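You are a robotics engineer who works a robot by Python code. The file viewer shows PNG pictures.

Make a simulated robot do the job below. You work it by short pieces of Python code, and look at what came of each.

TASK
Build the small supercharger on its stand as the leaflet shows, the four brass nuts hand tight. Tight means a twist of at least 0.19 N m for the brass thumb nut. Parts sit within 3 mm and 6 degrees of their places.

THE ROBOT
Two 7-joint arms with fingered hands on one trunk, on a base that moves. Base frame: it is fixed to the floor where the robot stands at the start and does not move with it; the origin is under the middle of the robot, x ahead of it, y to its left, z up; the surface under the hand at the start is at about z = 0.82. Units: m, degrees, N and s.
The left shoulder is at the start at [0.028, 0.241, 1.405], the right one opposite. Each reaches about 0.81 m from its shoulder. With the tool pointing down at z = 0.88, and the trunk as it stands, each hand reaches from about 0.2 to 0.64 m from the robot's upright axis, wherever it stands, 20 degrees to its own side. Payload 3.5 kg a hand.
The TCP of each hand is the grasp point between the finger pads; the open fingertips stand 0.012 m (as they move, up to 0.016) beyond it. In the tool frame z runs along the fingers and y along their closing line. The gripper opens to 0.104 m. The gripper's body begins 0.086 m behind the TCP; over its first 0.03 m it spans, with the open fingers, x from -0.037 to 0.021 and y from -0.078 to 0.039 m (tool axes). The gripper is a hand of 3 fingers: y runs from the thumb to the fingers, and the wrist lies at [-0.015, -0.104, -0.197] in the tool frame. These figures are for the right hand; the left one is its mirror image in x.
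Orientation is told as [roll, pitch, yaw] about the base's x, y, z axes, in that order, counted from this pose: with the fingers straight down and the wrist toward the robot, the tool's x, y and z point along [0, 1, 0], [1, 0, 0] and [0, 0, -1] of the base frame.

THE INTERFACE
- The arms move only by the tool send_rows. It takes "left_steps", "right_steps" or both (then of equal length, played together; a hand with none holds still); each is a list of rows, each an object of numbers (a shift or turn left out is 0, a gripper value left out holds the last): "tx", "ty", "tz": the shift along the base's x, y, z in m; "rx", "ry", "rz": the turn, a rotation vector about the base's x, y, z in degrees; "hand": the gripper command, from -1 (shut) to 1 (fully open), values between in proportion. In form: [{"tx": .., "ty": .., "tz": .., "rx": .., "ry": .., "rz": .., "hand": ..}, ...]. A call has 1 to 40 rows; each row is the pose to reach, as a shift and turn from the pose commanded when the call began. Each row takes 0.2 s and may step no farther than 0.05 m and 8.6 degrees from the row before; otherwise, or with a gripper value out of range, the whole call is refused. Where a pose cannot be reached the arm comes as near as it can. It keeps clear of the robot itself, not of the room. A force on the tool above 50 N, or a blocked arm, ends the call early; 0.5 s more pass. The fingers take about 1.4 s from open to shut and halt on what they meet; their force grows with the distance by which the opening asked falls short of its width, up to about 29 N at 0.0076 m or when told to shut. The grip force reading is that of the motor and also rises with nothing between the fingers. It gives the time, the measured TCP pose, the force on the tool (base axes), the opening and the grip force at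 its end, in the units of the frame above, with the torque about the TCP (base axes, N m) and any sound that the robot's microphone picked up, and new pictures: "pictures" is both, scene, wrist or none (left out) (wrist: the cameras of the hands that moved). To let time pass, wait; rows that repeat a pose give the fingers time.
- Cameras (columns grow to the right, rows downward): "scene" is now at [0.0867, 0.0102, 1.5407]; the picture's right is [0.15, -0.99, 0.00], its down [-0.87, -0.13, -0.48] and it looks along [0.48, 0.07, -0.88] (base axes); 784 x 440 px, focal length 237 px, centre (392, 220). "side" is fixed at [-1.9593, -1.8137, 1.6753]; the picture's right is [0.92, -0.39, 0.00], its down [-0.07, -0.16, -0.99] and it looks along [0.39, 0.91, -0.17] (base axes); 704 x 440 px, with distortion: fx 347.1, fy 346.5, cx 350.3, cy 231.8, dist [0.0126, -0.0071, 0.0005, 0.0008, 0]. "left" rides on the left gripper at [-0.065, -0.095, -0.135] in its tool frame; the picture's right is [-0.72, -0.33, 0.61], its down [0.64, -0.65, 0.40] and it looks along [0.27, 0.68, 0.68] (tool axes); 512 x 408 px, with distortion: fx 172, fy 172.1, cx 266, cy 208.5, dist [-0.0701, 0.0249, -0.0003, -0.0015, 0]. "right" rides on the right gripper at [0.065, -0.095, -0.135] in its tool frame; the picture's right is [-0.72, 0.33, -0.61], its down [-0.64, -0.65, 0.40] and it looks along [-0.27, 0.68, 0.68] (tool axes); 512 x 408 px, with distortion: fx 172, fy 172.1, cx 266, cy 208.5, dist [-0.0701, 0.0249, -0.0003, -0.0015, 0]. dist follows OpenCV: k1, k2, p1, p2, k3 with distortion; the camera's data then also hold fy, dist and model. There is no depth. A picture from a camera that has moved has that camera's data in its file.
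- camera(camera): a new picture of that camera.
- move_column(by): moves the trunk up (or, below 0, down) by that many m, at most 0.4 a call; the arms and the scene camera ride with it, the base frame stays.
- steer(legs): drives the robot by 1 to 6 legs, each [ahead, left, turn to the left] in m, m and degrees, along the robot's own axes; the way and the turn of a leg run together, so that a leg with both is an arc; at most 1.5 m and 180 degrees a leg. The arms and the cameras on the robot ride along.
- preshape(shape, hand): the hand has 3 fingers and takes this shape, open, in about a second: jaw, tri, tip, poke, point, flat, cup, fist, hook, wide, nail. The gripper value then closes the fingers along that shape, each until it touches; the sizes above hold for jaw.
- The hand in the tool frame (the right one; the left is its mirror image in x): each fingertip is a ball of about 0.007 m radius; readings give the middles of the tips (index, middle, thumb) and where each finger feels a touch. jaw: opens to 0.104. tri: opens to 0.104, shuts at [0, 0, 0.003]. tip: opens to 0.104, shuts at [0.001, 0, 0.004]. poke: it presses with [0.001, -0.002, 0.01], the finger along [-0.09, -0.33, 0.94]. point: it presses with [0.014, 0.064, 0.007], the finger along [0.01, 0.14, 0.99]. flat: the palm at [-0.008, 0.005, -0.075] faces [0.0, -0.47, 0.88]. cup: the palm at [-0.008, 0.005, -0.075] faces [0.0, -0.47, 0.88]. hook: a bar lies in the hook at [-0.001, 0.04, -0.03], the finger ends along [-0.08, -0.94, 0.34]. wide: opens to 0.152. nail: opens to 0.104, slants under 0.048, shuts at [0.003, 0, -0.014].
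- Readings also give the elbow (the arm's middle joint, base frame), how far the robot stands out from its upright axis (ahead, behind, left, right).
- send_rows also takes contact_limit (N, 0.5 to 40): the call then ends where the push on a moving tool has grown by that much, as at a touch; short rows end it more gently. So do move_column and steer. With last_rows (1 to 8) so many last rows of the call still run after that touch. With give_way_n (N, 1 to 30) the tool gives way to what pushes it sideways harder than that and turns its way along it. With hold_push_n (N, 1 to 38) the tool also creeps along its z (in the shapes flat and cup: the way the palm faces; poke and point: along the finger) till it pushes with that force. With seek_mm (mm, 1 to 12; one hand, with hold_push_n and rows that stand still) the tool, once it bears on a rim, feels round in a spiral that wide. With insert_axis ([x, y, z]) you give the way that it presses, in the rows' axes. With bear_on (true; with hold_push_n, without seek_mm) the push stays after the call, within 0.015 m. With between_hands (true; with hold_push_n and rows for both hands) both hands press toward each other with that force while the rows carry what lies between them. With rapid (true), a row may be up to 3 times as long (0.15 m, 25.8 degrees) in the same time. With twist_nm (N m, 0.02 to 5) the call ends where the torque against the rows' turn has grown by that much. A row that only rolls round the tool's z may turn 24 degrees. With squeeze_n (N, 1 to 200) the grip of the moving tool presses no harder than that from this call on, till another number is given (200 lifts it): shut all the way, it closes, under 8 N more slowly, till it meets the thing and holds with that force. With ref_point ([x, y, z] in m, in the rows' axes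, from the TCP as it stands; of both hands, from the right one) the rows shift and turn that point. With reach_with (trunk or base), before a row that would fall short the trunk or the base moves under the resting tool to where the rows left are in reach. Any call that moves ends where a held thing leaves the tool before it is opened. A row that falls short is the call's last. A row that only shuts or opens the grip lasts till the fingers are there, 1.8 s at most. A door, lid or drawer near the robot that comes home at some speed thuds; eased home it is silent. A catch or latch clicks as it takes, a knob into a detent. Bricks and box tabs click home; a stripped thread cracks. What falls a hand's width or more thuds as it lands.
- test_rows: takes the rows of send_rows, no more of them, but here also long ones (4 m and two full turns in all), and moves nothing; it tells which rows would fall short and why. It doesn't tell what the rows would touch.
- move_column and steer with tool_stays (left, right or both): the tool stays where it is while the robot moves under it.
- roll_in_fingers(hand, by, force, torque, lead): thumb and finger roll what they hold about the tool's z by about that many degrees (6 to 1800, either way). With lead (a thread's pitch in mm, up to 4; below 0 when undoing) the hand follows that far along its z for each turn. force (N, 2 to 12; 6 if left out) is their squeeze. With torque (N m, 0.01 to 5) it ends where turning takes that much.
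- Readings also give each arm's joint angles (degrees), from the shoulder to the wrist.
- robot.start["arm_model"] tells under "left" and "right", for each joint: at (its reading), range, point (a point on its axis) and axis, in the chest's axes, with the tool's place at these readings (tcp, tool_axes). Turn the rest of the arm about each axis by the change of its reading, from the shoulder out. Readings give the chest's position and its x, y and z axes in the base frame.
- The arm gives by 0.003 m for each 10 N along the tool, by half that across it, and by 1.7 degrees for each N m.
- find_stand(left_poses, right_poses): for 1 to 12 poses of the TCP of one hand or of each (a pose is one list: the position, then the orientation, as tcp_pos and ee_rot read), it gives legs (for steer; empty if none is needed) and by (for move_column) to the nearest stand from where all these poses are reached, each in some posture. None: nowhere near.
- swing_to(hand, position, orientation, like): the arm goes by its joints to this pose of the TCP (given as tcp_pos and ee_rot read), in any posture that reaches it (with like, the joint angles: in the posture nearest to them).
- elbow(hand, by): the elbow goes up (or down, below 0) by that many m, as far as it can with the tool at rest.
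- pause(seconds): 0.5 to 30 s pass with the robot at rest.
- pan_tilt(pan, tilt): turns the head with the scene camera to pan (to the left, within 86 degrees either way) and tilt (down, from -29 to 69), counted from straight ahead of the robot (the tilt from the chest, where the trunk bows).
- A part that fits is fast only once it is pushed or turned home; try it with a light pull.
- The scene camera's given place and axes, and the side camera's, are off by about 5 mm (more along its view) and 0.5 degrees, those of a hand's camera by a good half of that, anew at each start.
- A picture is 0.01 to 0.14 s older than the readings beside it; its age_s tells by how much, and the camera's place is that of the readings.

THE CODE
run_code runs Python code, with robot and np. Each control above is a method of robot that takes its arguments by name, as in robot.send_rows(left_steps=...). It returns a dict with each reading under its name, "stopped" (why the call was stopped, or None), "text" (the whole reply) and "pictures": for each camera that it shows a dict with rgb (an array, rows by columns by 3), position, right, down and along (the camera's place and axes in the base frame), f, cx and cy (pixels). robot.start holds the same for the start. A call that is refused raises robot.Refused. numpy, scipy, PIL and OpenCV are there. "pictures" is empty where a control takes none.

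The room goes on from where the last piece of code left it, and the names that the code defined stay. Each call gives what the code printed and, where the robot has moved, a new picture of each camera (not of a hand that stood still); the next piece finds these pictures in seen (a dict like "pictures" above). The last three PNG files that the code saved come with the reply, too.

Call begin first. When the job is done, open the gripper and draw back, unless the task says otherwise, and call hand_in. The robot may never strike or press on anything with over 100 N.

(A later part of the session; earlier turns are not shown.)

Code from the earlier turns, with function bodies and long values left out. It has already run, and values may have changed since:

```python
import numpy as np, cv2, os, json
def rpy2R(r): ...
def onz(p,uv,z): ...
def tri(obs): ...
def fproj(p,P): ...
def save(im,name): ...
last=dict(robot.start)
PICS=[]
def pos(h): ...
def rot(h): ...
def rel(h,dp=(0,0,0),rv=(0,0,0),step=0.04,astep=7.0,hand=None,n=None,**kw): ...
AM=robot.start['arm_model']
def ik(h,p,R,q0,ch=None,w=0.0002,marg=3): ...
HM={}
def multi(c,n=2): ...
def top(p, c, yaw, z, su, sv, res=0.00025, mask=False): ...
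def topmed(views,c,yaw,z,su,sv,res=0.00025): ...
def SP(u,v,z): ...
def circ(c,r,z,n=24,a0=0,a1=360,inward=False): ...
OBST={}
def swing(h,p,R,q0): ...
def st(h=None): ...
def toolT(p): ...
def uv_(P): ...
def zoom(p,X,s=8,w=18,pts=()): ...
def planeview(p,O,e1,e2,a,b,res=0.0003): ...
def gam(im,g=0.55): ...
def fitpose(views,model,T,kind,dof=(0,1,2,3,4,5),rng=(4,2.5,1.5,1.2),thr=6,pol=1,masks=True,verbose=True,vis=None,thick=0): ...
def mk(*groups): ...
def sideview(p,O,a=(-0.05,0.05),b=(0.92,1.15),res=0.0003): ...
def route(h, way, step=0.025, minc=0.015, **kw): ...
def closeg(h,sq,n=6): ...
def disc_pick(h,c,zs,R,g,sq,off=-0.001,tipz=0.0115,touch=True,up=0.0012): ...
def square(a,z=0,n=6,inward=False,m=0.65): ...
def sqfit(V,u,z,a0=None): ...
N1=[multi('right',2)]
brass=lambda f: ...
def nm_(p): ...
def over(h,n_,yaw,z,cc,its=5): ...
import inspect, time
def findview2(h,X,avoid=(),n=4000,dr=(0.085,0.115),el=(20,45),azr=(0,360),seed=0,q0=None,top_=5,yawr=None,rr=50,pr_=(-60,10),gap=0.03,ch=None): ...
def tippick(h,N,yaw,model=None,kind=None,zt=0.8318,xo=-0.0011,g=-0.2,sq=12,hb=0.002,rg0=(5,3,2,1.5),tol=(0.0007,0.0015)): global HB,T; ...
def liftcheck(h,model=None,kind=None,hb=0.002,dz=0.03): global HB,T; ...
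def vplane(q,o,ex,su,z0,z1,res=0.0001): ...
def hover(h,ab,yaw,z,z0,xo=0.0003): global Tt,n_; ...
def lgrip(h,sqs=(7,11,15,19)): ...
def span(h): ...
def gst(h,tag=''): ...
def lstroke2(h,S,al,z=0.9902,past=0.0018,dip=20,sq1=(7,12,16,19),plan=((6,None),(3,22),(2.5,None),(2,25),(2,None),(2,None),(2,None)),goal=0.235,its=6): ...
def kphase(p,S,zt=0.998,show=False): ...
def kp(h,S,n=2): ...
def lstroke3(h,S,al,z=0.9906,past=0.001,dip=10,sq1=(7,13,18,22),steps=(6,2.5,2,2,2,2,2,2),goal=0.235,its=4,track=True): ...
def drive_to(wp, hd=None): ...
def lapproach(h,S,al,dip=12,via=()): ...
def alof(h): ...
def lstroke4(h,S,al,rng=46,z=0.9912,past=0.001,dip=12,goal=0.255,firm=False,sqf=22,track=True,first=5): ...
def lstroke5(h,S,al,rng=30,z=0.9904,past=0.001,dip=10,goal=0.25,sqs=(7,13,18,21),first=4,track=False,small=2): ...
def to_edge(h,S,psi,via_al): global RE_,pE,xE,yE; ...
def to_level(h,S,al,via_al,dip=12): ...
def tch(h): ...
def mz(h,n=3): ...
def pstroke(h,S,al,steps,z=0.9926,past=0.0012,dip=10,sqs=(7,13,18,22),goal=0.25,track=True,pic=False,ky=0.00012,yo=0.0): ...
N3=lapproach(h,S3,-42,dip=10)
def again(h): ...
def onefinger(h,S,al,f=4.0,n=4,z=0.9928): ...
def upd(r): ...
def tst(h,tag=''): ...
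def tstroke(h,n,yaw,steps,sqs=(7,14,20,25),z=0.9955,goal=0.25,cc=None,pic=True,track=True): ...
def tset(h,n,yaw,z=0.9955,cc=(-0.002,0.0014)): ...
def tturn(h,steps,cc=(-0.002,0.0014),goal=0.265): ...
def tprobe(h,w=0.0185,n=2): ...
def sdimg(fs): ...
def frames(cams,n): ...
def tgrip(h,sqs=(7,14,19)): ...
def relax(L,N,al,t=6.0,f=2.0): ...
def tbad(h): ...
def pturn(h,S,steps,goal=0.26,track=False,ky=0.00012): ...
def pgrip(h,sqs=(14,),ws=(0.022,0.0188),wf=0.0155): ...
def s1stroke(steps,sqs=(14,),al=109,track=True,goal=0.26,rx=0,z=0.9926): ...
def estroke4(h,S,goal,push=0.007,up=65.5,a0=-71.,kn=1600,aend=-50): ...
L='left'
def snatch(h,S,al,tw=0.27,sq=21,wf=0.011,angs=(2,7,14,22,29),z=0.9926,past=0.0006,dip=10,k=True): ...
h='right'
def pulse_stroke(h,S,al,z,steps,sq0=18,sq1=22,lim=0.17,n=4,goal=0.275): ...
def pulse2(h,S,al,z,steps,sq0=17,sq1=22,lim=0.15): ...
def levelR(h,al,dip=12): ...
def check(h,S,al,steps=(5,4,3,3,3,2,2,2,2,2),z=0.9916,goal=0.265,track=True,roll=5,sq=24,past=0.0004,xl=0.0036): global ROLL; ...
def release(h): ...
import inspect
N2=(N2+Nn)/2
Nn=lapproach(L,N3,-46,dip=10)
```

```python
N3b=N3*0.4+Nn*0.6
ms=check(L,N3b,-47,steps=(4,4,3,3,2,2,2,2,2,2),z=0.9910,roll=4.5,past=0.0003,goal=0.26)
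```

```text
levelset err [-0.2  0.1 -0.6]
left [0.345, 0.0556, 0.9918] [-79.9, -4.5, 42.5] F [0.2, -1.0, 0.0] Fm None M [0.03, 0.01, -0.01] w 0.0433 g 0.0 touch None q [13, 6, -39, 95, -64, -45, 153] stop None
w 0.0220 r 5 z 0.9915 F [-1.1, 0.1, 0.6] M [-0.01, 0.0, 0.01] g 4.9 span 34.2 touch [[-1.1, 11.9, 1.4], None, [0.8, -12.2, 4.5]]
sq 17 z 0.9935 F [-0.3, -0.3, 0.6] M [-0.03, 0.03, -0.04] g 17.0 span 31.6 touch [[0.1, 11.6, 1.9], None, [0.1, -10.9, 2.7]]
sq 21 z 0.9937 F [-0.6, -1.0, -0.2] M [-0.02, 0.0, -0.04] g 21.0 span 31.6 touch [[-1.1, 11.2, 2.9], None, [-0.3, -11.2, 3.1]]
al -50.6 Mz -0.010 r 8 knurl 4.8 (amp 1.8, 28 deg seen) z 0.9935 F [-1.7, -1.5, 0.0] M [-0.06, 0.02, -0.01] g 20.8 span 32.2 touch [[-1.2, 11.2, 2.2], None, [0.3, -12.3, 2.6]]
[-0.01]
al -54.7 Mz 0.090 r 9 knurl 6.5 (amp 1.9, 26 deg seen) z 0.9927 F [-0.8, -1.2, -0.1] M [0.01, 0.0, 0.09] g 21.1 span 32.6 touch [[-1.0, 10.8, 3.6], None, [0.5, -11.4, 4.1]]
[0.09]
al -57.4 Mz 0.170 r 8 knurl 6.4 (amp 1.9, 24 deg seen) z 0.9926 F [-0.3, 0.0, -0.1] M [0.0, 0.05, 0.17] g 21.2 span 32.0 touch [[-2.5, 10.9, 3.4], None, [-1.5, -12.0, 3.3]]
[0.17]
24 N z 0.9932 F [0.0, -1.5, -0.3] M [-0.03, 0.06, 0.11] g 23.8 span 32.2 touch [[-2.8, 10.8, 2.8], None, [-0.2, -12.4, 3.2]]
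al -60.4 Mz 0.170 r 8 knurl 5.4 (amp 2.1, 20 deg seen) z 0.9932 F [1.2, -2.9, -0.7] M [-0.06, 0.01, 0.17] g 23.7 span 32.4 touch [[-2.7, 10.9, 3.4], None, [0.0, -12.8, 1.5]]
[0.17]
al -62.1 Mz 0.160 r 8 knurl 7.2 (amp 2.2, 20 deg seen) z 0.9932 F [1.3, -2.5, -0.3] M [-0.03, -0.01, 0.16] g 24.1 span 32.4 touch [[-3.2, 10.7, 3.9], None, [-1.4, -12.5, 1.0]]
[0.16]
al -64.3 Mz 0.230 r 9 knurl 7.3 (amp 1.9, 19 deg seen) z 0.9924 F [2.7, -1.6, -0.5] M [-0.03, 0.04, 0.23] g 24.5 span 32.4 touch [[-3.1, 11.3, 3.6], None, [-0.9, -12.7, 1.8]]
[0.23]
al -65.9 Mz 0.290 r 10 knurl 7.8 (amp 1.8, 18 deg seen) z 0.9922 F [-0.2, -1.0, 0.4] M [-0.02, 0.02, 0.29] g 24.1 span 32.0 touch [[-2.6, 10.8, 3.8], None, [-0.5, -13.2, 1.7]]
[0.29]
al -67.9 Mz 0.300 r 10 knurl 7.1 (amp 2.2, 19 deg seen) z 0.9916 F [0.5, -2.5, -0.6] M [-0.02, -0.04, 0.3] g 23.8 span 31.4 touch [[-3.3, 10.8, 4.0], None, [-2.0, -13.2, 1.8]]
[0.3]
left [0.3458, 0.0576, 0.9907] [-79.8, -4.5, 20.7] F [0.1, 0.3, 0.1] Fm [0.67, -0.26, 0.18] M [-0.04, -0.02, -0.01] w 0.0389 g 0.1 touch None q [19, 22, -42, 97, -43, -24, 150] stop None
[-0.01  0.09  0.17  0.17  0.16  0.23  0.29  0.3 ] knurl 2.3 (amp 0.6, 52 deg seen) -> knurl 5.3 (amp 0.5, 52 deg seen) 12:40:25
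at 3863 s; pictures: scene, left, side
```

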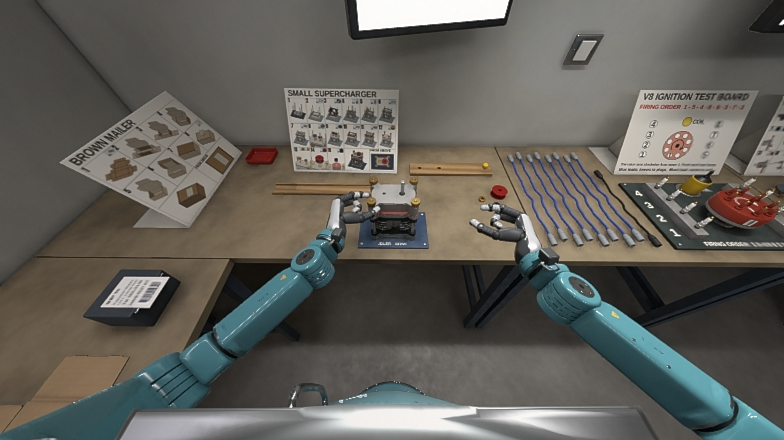

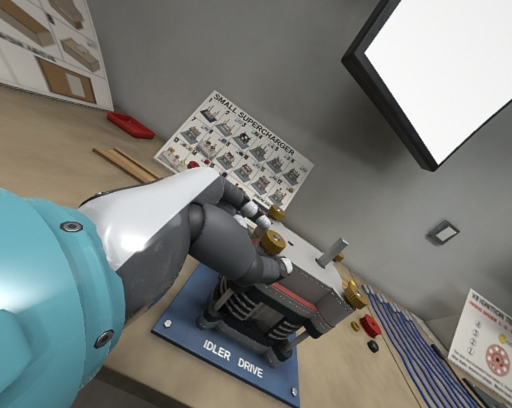

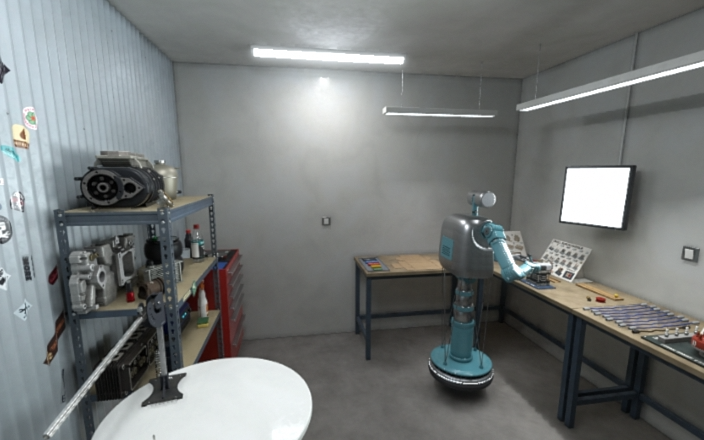

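```python
rel(L,-rot(L)[:,2]*0.03+np.array([0,0,0.004]));st(L)
ok=route(L,[(SP(-0.13,-0.10,1.01),levelR(L,-62,10)),(SP(-0.22,-0.10,1.05),levelR(L,-60,10))],step=0.025,minc=0.015);st(L)
print(type(PICS),len(PICS), list(PICS.keys())[:80] if isinstance(PICS,dict) else '')
import os
print([f for f in os.listdir('.') if f.endswith('.png')][:200])
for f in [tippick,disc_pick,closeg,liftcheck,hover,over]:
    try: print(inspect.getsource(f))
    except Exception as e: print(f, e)
```

```text
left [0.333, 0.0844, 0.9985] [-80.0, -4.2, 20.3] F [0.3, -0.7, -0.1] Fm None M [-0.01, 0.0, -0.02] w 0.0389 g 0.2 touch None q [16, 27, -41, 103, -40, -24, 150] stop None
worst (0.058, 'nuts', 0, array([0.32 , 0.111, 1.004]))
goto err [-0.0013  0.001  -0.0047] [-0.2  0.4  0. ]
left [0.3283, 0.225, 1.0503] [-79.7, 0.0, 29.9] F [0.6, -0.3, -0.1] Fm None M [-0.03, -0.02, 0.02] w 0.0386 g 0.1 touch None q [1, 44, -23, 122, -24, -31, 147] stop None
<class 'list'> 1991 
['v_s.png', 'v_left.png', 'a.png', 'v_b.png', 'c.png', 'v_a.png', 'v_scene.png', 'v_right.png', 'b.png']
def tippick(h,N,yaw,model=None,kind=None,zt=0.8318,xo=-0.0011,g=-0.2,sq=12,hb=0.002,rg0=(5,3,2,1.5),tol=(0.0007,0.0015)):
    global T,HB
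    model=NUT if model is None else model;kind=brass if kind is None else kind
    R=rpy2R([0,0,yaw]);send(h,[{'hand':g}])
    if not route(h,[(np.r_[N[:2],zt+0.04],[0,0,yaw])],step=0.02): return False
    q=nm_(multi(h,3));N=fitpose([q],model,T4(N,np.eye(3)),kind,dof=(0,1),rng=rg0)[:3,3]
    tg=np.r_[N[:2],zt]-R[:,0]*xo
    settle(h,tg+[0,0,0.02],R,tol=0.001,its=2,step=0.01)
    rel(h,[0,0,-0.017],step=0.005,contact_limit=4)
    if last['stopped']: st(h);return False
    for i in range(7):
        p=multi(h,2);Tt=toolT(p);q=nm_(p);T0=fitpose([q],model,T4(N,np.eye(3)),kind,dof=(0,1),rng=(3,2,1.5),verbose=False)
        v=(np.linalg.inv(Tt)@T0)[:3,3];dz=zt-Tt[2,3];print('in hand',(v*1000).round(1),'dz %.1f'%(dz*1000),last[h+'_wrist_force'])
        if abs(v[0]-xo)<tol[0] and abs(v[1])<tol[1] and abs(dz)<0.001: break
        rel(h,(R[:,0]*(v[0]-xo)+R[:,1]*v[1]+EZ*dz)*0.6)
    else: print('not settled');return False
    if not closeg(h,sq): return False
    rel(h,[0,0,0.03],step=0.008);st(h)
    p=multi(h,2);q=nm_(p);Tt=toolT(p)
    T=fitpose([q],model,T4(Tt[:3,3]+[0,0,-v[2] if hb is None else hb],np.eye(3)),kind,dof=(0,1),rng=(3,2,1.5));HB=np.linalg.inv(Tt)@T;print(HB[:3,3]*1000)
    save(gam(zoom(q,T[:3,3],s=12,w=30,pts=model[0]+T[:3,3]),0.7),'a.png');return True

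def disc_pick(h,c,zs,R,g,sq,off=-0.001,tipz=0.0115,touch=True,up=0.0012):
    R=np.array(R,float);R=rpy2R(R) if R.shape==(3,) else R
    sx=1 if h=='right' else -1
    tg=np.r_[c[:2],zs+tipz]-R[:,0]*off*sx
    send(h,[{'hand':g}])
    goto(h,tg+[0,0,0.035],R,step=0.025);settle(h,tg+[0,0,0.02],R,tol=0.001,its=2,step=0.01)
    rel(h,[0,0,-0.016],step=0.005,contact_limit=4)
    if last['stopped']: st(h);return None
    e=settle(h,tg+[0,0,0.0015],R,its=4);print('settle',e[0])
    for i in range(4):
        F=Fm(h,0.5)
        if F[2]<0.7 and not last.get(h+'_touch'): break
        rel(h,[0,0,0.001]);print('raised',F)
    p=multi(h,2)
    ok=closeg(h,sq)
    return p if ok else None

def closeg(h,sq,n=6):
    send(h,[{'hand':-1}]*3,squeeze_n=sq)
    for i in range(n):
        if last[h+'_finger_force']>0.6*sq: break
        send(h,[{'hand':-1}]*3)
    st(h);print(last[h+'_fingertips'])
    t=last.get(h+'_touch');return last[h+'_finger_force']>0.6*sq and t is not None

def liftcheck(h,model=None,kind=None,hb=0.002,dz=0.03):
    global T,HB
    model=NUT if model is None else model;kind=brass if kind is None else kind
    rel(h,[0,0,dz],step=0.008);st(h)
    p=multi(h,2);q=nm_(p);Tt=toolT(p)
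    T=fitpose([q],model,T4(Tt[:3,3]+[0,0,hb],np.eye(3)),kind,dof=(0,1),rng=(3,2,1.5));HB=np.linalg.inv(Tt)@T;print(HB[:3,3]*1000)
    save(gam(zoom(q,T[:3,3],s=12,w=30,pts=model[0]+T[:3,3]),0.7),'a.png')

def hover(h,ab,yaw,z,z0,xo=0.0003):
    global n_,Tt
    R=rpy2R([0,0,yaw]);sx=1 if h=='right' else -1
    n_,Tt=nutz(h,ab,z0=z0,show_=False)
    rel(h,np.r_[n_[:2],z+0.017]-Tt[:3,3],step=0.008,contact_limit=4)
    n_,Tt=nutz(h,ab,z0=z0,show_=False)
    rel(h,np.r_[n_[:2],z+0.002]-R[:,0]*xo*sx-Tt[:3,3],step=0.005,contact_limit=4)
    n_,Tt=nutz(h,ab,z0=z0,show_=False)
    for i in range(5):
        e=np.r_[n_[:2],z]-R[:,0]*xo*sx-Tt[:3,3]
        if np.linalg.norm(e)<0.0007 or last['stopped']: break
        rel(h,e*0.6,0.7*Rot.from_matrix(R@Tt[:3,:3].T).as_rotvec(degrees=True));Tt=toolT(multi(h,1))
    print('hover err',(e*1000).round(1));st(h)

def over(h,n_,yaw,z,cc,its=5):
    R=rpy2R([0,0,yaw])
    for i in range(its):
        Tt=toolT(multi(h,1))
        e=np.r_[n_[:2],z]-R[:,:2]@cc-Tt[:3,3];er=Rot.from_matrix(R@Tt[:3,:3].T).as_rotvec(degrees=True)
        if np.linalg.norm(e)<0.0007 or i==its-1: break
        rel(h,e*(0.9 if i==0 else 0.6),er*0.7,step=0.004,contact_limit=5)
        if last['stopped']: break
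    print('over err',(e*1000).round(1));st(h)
at 3866 s; pictures: scene, left, side
```

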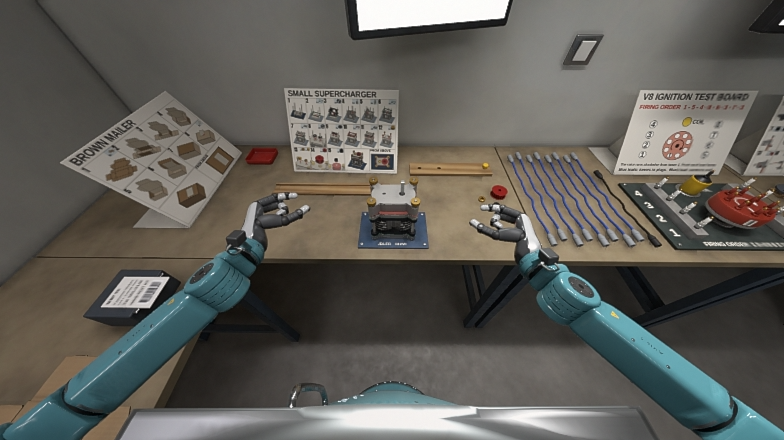

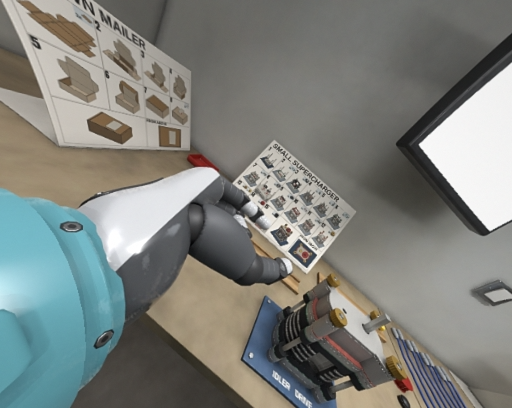

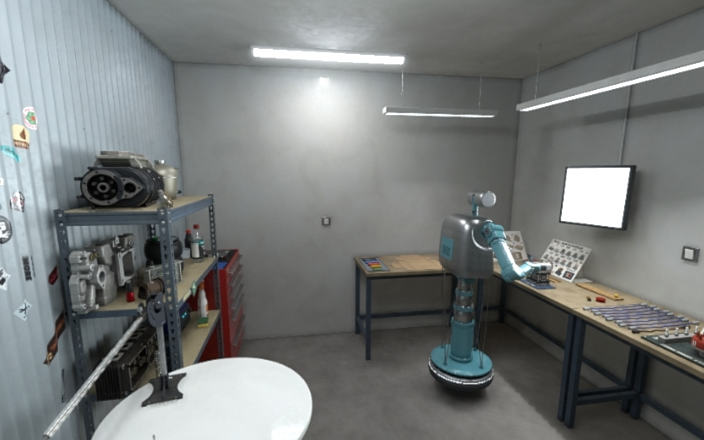

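```python
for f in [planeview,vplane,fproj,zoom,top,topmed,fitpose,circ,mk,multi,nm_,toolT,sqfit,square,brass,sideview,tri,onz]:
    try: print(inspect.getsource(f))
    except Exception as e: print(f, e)
print(type(PICS[0]), PICS[0].keys() if isinstance(PICS[0],dict) else PICS[0][:1], OBST['leaf'] if isinstance(OBST,dict) and np.size(OBST['leaf'])<50 else '')
```

```text
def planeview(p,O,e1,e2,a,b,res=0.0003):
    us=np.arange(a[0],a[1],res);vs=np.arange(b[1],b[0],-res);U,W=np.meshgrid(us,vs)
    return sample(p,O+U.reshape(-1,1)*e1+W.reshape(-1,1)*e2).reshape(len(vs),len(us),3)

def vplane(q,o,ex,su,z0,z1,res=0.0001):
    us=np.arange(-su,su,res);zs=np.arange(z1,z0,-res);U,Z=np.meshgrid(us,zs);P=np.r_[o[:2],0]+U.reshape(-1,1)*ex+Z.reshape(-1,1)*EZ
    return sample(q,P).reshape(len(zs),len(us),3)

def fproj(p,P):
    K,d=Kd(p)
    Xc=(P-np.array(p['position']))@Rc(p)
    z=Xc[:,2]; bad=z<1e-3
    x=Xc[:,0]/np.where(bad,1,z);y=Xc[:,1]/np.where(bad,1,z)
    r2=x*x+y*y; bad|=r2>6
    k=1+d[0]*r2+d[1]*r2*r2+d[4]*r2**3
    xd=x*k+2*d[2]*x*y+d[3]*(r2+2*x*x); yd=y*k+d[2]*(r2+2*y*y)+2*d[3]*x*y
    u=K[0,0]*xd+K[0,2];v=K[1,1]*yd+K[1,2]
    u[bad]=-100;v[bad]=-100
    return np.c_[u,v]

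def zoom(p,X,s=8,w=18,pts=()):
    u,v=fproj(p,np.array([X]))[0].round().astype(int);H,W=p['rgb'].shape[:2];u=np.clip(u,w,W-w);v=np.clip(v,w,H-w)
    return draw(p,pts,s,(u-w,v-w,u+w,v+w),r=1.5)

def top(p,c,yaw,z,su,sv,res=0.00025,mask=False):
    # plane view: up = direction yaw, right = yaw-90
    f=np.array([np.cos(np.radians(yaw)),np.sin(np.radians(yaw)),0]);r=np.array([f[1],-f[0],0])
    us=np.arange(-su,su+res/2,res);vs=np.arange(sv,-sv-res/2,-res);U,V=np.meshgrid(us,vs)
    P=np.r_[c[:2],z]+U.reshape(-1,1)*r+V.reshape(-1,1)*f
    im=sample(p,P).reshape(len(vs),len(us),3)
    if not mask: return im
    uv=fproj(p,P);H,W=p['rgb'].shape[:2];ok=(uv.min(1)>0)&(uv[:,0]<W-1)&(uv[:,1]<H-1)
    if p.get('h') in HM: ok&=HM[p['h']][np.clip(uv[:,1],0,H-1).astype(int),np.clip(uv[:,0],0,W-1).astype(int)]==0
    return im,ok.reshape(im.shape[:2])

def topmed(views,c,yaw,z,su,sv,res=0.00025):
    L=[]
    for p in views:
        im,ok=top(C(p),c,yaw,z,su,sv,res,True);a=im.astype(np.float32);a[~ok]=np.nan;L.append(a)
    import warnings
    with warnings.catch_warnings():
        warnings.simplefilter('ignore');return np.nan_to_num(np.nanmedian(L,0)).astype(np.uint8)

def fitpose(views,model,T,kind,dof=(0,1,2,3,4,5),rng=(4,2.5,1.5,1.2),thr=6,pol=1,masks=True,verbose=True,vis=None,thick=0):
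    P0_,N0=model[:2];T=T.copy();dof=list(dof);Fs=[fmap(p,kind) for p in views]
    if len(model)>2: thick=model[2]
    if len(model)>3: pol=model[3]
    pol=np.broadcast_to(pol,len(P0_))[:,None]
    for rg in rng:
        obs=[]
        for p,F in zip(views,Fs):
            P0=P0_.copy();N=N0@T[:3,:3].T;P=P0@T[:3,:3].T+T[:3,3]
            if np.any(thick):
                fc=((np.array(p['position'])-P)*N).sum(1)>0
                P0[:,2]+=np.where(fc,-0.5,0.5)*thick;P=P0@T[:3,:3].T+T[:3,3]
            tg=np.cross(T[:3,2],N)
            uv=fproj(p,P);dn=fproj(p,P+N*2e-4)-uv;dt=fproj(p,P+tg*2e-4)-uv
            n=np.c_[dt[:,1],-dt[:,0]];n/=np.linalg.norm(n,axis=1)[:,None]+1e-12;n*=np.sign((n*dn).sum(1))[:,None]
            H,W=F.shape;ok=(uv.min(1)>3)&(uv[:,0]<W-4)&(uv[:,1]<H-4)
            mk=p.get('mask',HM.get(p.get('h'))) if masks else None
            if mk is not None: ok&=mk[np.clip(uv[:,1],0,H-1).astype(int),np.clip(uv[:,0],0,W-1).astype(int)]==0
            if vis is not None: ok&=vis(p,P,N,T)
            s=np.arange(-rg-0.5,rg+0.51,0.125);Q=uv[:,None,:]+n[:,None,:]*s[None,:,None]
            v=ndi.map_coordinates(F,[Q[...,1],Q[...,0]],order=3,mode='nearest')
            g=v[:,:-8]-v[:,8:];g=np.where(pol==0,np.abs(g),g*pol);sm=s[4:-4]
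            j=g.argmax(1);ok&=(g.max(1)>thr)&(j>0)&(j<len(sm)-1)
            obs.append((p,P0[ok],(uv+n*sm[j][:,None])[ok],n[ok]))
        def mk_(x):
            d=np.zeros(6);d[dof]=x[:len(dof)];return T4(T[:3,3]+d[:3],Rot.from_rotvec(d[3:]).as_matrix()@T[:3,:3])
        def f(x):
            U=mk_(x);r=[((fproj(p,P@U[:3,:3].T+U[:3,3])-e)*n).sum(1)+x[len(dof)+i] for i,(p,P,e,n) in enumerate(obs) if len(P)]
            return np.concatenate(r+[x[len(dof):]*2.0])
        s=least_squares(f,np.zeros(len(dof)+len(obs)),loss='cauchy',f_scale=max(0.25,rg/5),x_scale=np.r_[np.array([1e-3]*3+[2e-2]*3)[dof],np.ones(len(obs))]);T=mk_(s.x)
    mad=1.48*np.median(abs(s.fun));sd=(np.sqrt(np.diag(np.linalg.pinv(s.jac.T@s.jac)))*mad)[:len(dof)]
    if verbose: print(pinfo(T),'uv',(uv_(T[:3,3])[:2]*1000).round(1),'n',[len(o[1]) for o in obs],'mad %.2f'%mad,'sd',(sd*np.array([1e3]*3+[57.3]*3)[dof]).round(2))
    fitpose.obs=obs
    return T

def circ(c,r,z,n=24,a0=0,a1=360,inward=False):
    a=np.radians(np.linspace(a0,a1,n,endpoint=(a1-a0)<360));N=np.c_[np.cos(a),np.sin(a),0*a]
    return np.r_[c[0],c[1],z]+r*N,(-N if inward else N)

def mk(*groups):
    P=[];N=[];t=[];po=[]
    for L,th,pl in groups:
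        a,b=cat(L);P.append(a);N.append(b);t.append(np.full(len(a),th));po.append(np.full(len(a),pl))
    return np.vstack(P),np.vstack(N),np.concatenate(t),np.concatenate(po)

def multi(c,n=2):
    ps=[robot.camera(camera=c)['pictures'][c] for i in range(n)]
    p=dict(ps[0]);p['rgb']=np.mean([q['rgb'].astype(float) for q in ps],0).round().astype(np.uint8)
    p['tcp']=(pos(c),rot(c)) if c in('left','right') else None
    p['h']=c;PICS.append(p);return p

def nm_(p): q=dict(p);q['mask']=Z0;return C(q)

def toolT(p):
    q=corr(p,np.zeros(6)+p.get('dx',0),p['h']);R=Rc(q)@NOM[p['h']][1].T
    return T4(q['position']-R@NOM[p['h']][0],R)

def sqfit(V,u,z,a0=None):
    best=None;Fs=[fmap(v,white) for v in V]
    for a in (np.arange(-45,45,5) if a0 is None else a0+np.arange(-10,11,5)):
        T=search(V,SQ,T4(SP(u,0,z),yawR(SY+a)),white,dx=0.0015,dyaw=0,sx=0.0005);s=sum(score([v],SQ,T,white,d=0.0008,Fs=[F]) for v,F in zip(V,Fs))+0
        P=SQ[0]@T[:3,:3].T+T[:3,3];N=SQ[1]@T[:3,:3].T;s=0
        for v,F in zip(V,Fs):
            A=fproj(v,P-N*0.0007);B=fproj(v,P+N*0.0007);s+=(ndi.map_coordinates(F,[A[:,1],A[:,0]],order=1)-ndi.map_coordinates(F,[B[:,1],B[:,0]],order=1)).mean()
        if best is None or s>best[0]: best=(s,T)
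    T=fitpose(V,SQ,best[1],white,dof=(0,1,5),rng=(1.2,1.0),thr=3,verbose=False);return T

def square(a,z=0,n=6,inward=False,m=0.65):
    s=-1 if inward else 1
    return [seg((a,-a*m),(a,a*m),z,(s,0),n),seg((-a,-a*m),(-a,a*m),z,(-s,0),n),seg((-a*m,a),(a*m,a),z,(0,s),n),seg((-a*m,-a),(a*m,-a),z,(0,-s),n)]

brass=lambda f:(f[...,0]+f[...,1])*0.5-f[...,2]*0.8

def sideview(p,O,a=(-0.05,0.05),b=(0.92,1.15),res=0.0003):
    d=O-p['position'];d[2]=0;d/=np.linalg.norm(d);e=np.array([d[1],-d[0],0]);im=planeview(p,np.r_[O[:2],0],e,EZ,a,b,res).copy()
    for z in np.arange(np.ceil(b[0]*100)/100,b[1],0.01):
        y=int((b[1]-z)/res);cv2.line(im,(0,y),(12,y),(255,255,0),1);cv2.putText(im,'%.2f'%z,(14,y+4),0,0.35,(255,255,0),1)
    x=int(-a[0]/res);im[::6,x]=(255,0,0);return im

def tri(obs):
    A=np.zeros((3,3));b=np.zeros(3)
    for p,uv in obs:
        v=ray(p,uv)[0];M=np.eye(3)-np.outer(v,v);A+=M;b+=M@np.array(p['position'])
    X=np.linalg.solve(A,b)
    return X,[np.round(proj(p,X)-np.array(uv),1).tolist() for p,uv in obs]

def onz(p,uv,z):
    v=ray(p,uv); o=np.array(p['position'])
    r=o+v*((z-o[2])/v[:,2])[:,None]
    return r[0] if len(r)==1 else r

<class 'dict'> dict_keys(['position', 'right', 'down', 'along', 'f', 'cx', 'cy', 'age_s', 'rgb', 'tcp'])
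at 3866 s; pictures: none, as the robot has not moved
```

```python
ps=multi('scene',1);pl=nm_(multi(L,1))
# leaflet corners in the scene picture (approx): TL(284,88) TR(399,89) BL(292,171) BR(398,171)
BLc=onz(ps,(292,171),0.82);BRc=onz(ps,(398,171),0.82);print(BLc,BRc,uv_(BLc),uv_(BRc))
TL_=tri([(ps,(284,88)),(pl,(273,140))]);TR_=tri([(ps,(399,89)),(pl,(356,211))]);print(TL_,TR_)
e1=(BRc-BLc);Wl=np.linalg.norm(e1);e1/=Wl;e2=(TL_[0]+TR_[0])/2-(BLc+BRc)/2;e2-=e1*(e2@e1);Hl=np.linalg.norm(e2);e2/=Hl;print(Wl,Hl,e2)
def bestviews(a,b,n=4):
    X=BLc+e1*a+e2*b;out=[]
    for i,p in enumerate(PICS):
        if p.get('h') not in('left','right') and p.get('tcp') is None: continue
        uv=fproj(p,np.array([X,X+e1*0.01,X+e2*0.01,X+e1*0.04,X-e1*0.04,X+e2*0.04,X-e2*0.03]));H,W=p['rgb'].shape[:2]
        if (uv.min()<2) or uv[:,0].max()>W-2 or uv[:,1].max()>H-2: continue
        hh=p.get('h')
        if hh in HM and HM[hh][uv[:,1].astype(int),uv[:,0].astype(int)].any(): continue
        ar=abs(np.cross(uv[1]-uv[0],uv[2]-uv[0]));out.append((ar,i))
    out.sort(reverse=True);return out[:n]
ims=[]
for a in (0.045,0.12,0.195):
    bv=bestviews(a,0.05,40);print(bv[:6])
    for ar,i in [bv[0],bv[10]]:
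        ims.append(planeview(PICS[i],BLc,e1,e2,(a-0.06,a+0.06),(-0.015,0.105),res=0.0002))
save(np.vstack([np.hstack(ims[0::2]),np.hstack(ims[1::2])]),'a.png')
```

```text
[0.7617 0.3323 0.82  ] [ 0.6674 -0.0931  0.82  ] [-0.4249  0.2979  0.82  ] [0.0107 0.3044 0.82  ]
(array([0.8973, 0.2817, 1.0827]), [[0.9, 0.5], [-0.2, -0.8]]) (array([ 0.7831, -0.1206,  1.088 ]), [[0.4, 0.7], [0.0, -0.7]])
0.43569667064000206 0.29596936869933854 [ 0.4325 -0.0959  0.8965]
[(np.float64(85.61993143409526), 5), (np.float64(69.53390862895498), 6), (np.float64(58.90048963999341), 534), (np.float64(46.64769505265181), 1109), (np.float64(46.61355411929378), 1101), (np.float64(46.57368016457342), 1108)]
[(np.float64(147.71820203031766), 6), (np.float64(65.26187720014539), 7), (np.float64(57.96914581309579), 3), (np.float64(44.458421552861566), 516), (np.float64(43.36353320089518), 4), (np.float64(39.39128166096938), 1051)]
[(np.float64(138.77763318405914), 7), (np.float64(87.62213292344073), 4), (np.float64(65.85966737125024), 1892), (np.float64(64.93624082752764), 1461), (np.float64(64.4203933682213), 1460), (np.float64(64.4203933682213), 1459)]
at 3866 s; pictures: a.png
```

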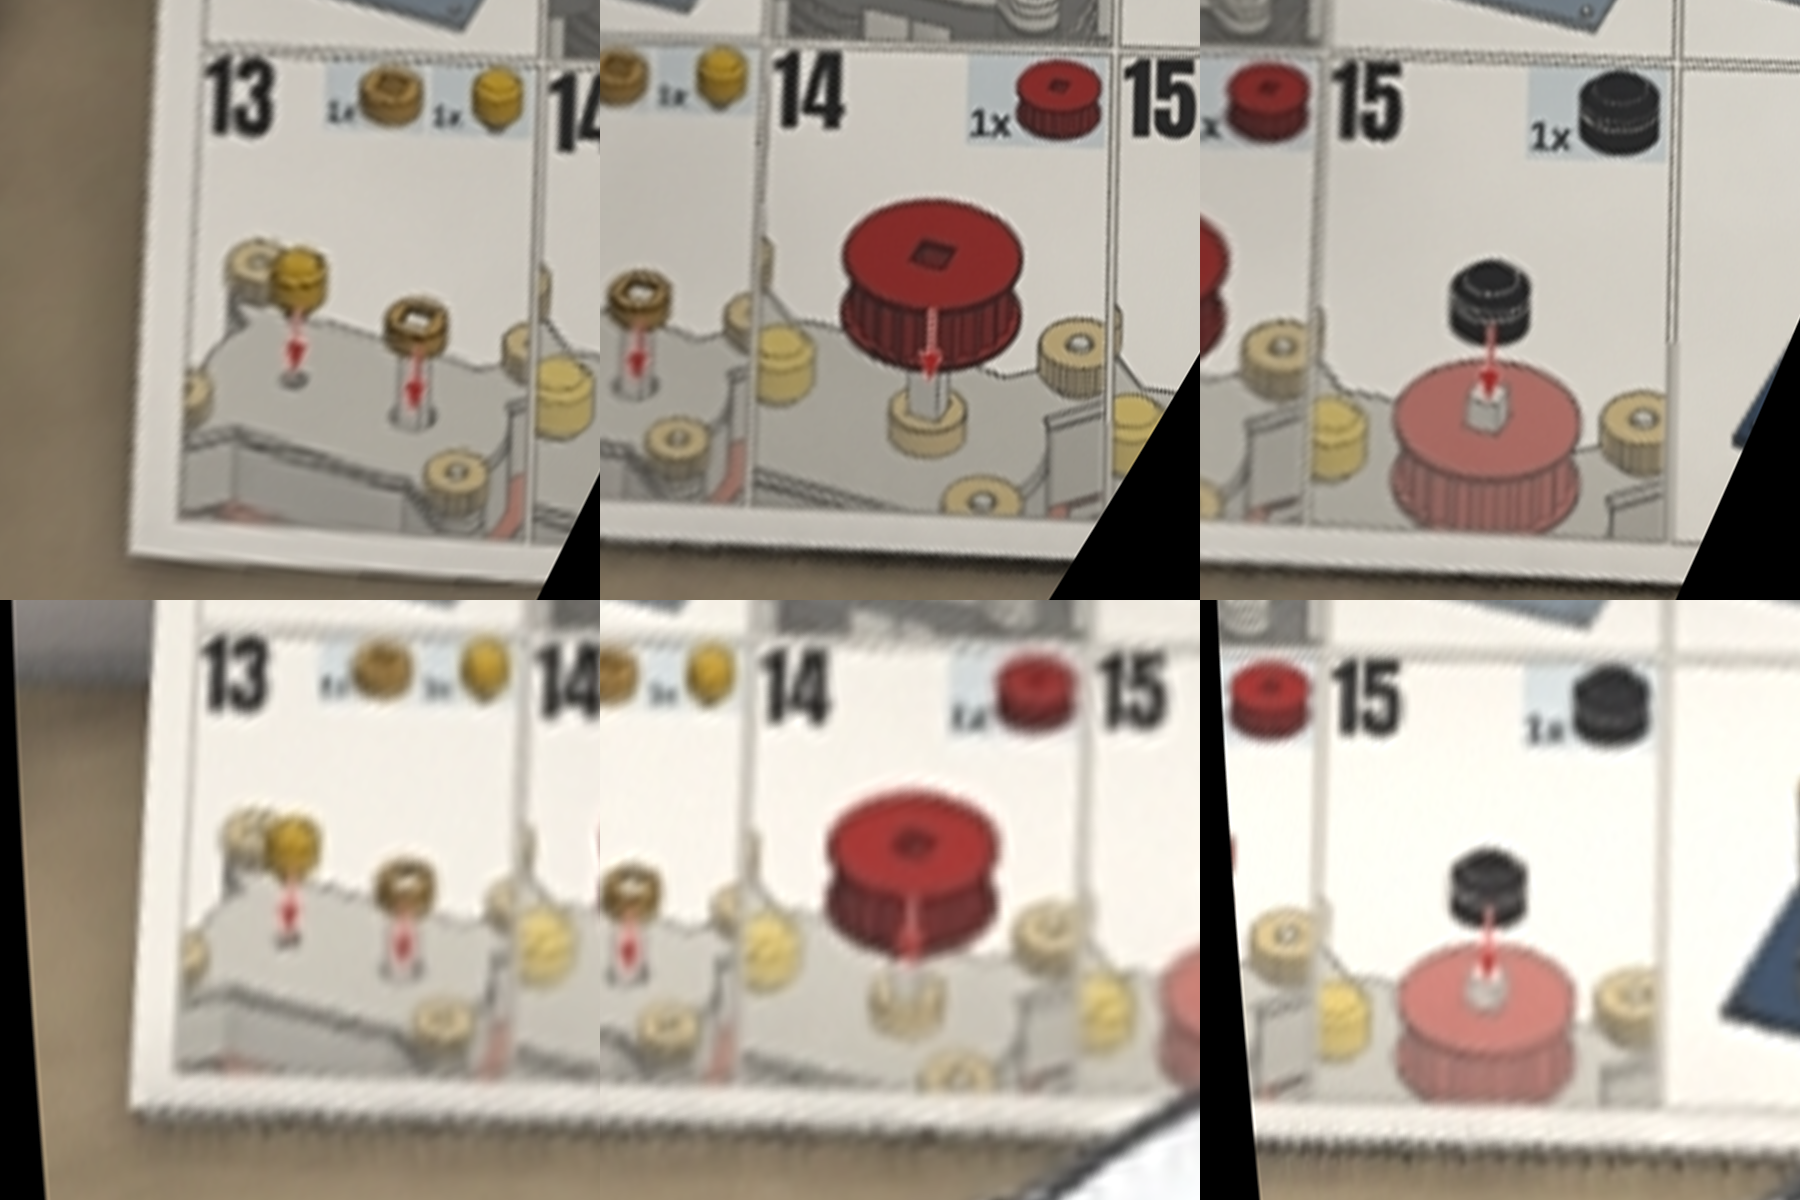

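```python
print(len(N1),[np.round(p['position'],3) for p in N1])
save(np.hstack([gam(topmed([p],(0.42,-0.39),0,0.83,0.075,0.075,res=0.00025),0.7) for p in N1[:3]]),'a.png')
```

```text
5 [array([ 0.25 , -0.26 ,  1.088]), array([ 0.25 , -0.313,  1.014]), array([ 0.277, -0.323,  1.011]), array([ 0.249, -0.344,  0.997]), array([ 0.221, -0.285,  0.999])]
at 3866 s; pictures: a.png
```

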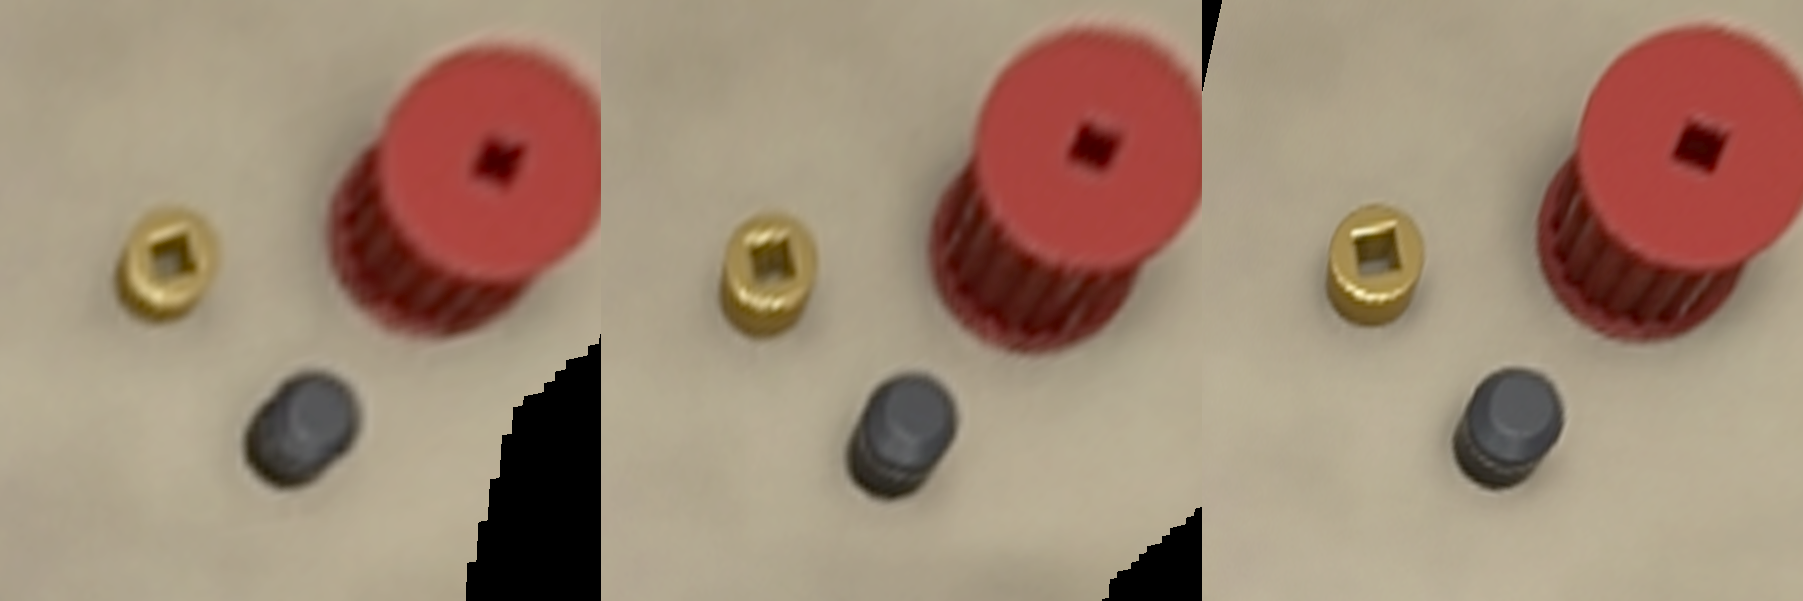

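```python
r=upd(robot.move_column(by=0.105));print(r['stopped'],last['chest position']);st(h);st(L)
swing(h,SP(0.24,-0.25,1.12),[0,0,0],[40,45,-45,105,60,-80,0])
```

```text
None [-0.1986, 0.1239, 1.391]
right [0.211, -0.1795, 1.1307] [79.9, -0.2, -50.0] F [-0.5, 0.0, -0.3] Fm None M [0.03, 0.01, -0.05] w 0.0403 g 0.1 touch None q [-10, 28, -7, 118, 14, -19, 96] stop None
left [0.3274, 0.2265, 1.1519] [-79.7, 0.0, 30.1] F [0.4, -0.6, 0.0] Fm None M [-0.01, 0.0, -0.03] w 0.0386 g 0.2 touch None q [-5, 20, -4, 119, 13, -28, 91] stop None
[   6.3344   31.6824   -2.0141  141.       34.8557 -101.0752   17.6863] 0.012575812175867234
Traceback (most recent call last):
  File "code463", line 2, in <module>
    swing(h,SP(0.24,-0.25,1.12),[0,0,0],[40,45,-45,105,60,-80,0])
    ~~~~~^^^^^^^^^^^^^^^^^^^^^^^^^^^^^^^^^^^^^^^^^^^^^^^^^^^^^^^^
  File "code31", line 6, in swing
    r=upd(robot.swing_to(hand=h,position=[float(a) for a in p],orientation=[float(a) for a in R2rpy(R)],like=[float(a) for a in q]));st(h)
          ~~~~~~~~~~~~~~^^^^^^^^^^^^^^^^^^^^^^^^^^^^^^^^^^^^^^^^^^^^^^^^^^^^^^^^^^^^^^^^^^^^^^^^^^^^^^^^^^^^^^^^^^^^^^^^^^^^^^^^^^^
Refused: it found no way there; nothing moved
at 3868 s; pictures: scene, right, left, side
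```

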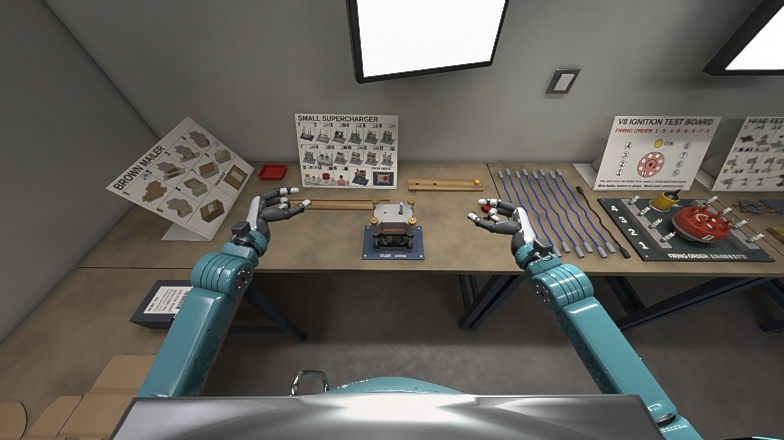

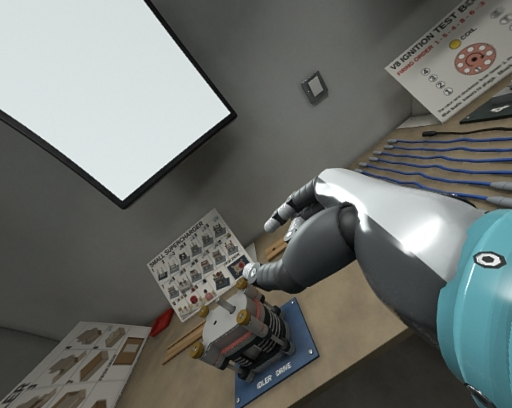

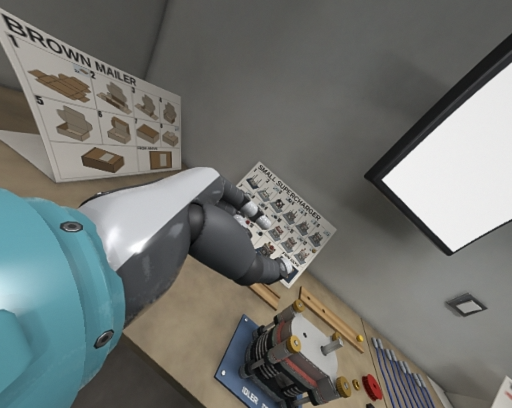

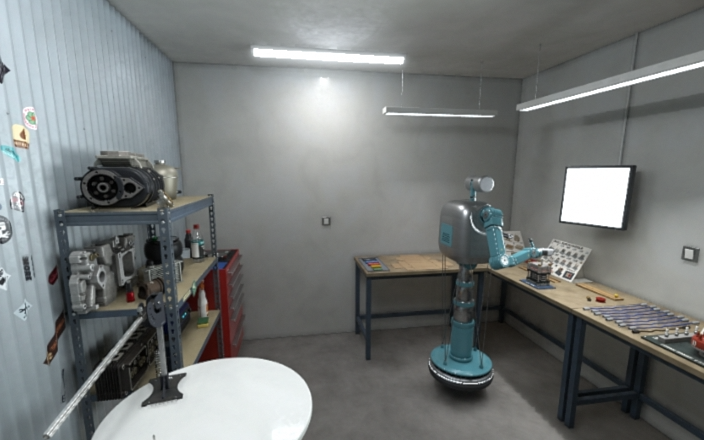

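```python
for P in [SP(0.25,-0.17,1.05),SP(0.25,-0.14,1.05),SP(0.28,-0.16,1.02)]:
  for yw in (-10,10):
    q,e=ik(h,P,rpy2R([0,0,yw]),np.array([40,45,-45,105,60,-80,0.]));print(P.round(3),yw,q.round(),round(e,4))
print(AM[h]['range'])
```

```text
[ 0.151 -0.216  1.05 ] -10 [ 20.  50. -33. 123.  27. -76.  45.] 0.0
[ 0.151 -0.216  1.05 ] 10 [ 21.  56. -33. 119.  44. -63.  22.] 0.0
[ 0.18  -0.223  1.05 ] -10 [ 24.  47. -34. 117.  29. -75.  41.] 0.0
[ 0.18  -0.223  1.05 ] 10 [ 27.  53. -36. 113.  46. -63.  19.] 0.0
[ 0.153 -0.248  1.02 ] -10 [ 14.  50. -28. 117.  28. -68.  38.] 0.0
[ 0.153 -0.248  1.02 ] 10 [ 18.  57. -32. 112.  46. -56.  16.] 0.0
[[-66.0, 170.0], [-23.0, 147.0], [-147.0, 147.0], [2.0, 144.0], [-164.0, 164.0], [-115.0, 115.0], [-172.0, 172.0]]
at 3868 s; pictures: none, as the robot has not moved
```

```python
ok=route(h,[(SP(0.27,-0.15,1.08),rpy2R([0,0,-10]))],step=0.03,minc=0.03);st(h)
if ok:
    drive_to([(0,0)],0);st(h);st(L);print(uv_(pos(h)),uv_(pos(L)))
```

```text
worst (0.206, 'nuts', 1, array([ 0.206, -0.186,  1.126]))
right [0.166, -0.2417, 1.0822] [0.0, 0.1, -10.0] F [-0.3, 0.5, -0.5] Fm None M [0.01, 0.0, 0.02] w 0.0403 g 0.2 touch None q [33, 59, -42, 121, 37, -72, 48] stop None
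[-0.0027, 0.009, 0.3] [ 0.0662 -0.3712  0.    ] None
right [0.4392, -0.2732, 1.0833] [0.1, 0.1, 2.7] F [-0.3, 0.6, 0.1] Fm None M [-0.03, -0.01, 0.01] w 0.0403 g 0.1 touch None q [33, 59, -42, 121, 37, -72, 48] stop None
left [0.4955, 0.218, 1.1531] [-79.8, 0.0, 42.7] F [-0.1, 0.9, -0.6] Fm None M [-0.02, 0.02, 0.0] w 0.0386 g 0.0 touch None q [-5, 20, -4, 119, 13, -28, 91] stop None
[0.2387 0.1239 1.0833] [-0.2522  0.0653  1.1531]
at 3874 s; pictures: scene, right, left, side
```

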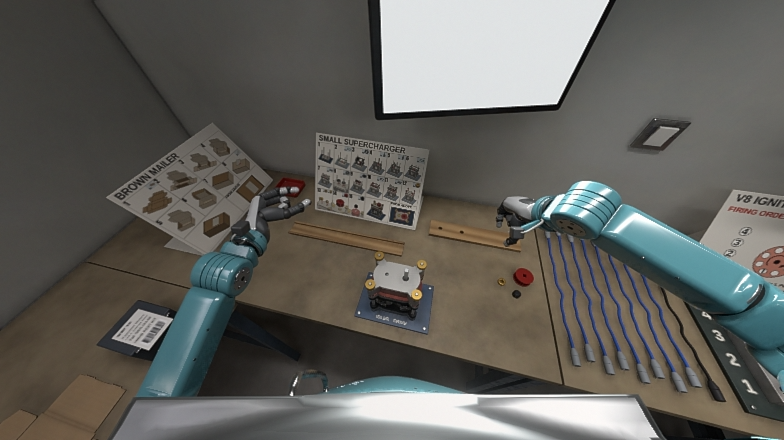

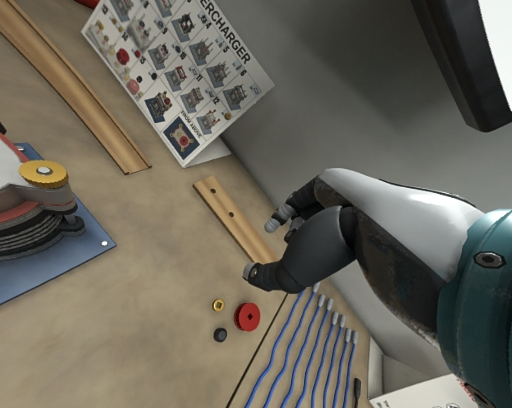

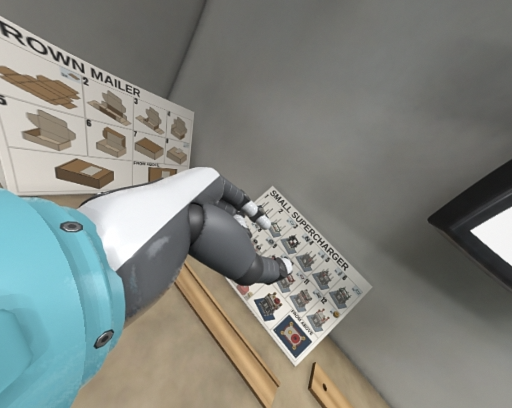

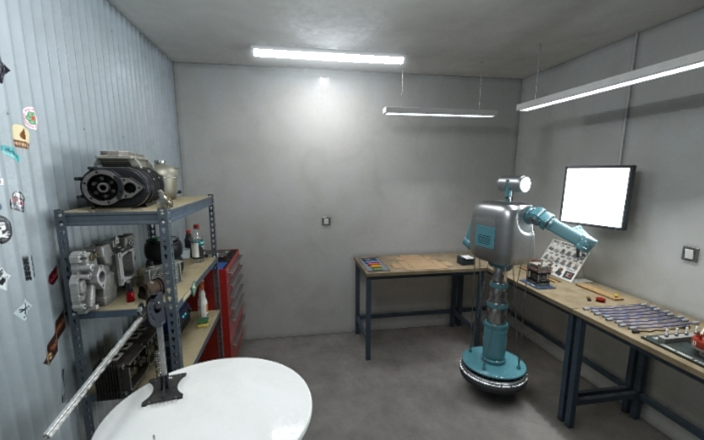

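```python
t0=time.time()
X=np.array([0.425,-0.375,0.83])
out=findview2(h,X,n=2500,dr=(0.10,0.125),el=(55,85),rr=40,pr_=(-60,10),yawr=(-30,80),top_=8)
print(time.time()-t0)
```

```text
[407 293  19  19  17   0   0]
0.105 [ 0.462 -0.5    0.874] [-36. -10. -19.] [ 29.  42. -60.  65. -13. -62.  69.] [ 52. 226.] 0.032 cam uv [0.312 0.106 0.928] el 68 az 120
0.107 [ 0.46  -0.481  0.872] [-31. -19. -28.] [ 28.  38. -61.  64. -19. -69.  84.] [109. 286.] 0.027 cam uv [0.286 0.111 0.919] el 56 az 98
0.107 [ 0.476 -0.482  0.881] [-28. -26. -28.] [ 29.  38. -63.  63. -26. -68.  93.] [ 86. 346.] 0.033 cam uv [0.284 0.12  0.919] el 57 az 91
0.107 [ 0.496 -0.469  0.874] [-27. -21.  -5.] [ 22.  43. -53.  66. -35. -42.  84.] [ 87. 273.] 0.028 cam uv [0.316 0.087 0.923] el 60 az 138
0.109 [ 0.546 -0.415  0.87 ] [-33. -12.  42.] [ 33.  42. -60.  48.   6.   9.  16.] [ 77. 196.] 0.028 cam uv [0.37  0.094 0.927] el 63 az 203
0.116 [ 0.528 -0.44   0.87 ] [-10. -25.   2.] [ 14.  31. -17.  56.   4.  -3.  23.] [ 82. 338.] 0.024 cam uv [0.332 0.094 0.939] el 69 az 154
0.122 [ 0.492 -0.474  0.867] [-24. -13. -24.] [ 30.  38. -56.  61. -12. -55.  74.] [ 97. 335.] 0.025 cam uv [0.288 0.13  0.94 ] el 64 az 80
0.116 [ 0.488 -0.483  0.88 ] [-20. -26.  -8.] [ 13.  43. -40.  68. -44. -34.  91.] [ 54. 262.] 0.033 cam uv [0.337 0.079 0.932] el 62 az 162
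5.947221517562866
at 3874 s; pictures: none, as the robot has not moved
```

```python
VP=[]
for P,yw in [((0.47,-0.39,0.89),0),((0.46,-0.42,0.885),-20),((0.47,-0.36,0.88),25),((0.43,-0.37,0.88),10)]:
    if not route(h,[(np.array(P),[0,0,yw])],step=0.03,minc=0.02): continue
    st(h);VP.append(nm_(multi(h,3)))
save(np.vstack([np.hstack([gam(top(p,(0.42,-0.39),0,0.83,0.075,0.075,res=0.00025),0.7) for p in VP[i:i+2]]) for i in range(0,len(VP)-1,2)]),'a.png')
```

```text
worst (0.199, 'nuts', 9, array([ 0.457, -0.34 ,  0.973]))
goto err [-0.0032 -0.0009  0.0002] [-0.2  0.2  0.1]
right [0.4732, -0.3891, 0.8898] [0.2, -0.2, -0.1] F [0.8, -0.5, 0.9] Fm None M [-0.01, 0.02, 0.03] w 0.0403 g 0.0 touch None q [24, 51, -47, 78, 37, -33, 32] stop None
worst (0.21, 'nuts', 9, array([ 0.467, -0.405,  0.887]))
right [0.4596, -0.4204, 0.8852] [0.0, 0.2, -19.9] F [0.0, 0.7, -0.4] Fm None M [0.01, -0.01, 0.0] w 0.0403 g 0.0 touch None q [17, 50, -39, 81, 20, -44, 56] stop None
worst (0.213, 'nuts', 9, array([ 0.462, -0.408,  0.884]))
goto err [0.0017 0.0023 0.002 ] [0.2 0.2 0. ]
right [0.4683, -0.3623, 0.878] [-0.3, -0.1, 25.0] F [-0.5, 0.3, 0.4] Fm None M [0.03, 0.0, 0.01] w 0.0403 g 0.0 touch None q [35, 53, -65, 71, 78, -22, -17] stop None
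worst (0.222, 'nuts', 9, array([ 0.43, -0.37,  0.88]))
goto err [ 0.0016 -0.0017 -0.0023] [-0.1  0.1 -0. ]
right [0.4284, -0.3683, 0.8823] [0.1, -0.1, 10.0] F [-0.2, 0.1, -0.2] Fm None M [0.02, -0.02, 0.03] w 0.0403 g 0.0 touch None q [20, 57, -52, 86, 38, -27, 30] stop None
at 3880 s; pictures: scene, right, side, a.png
```

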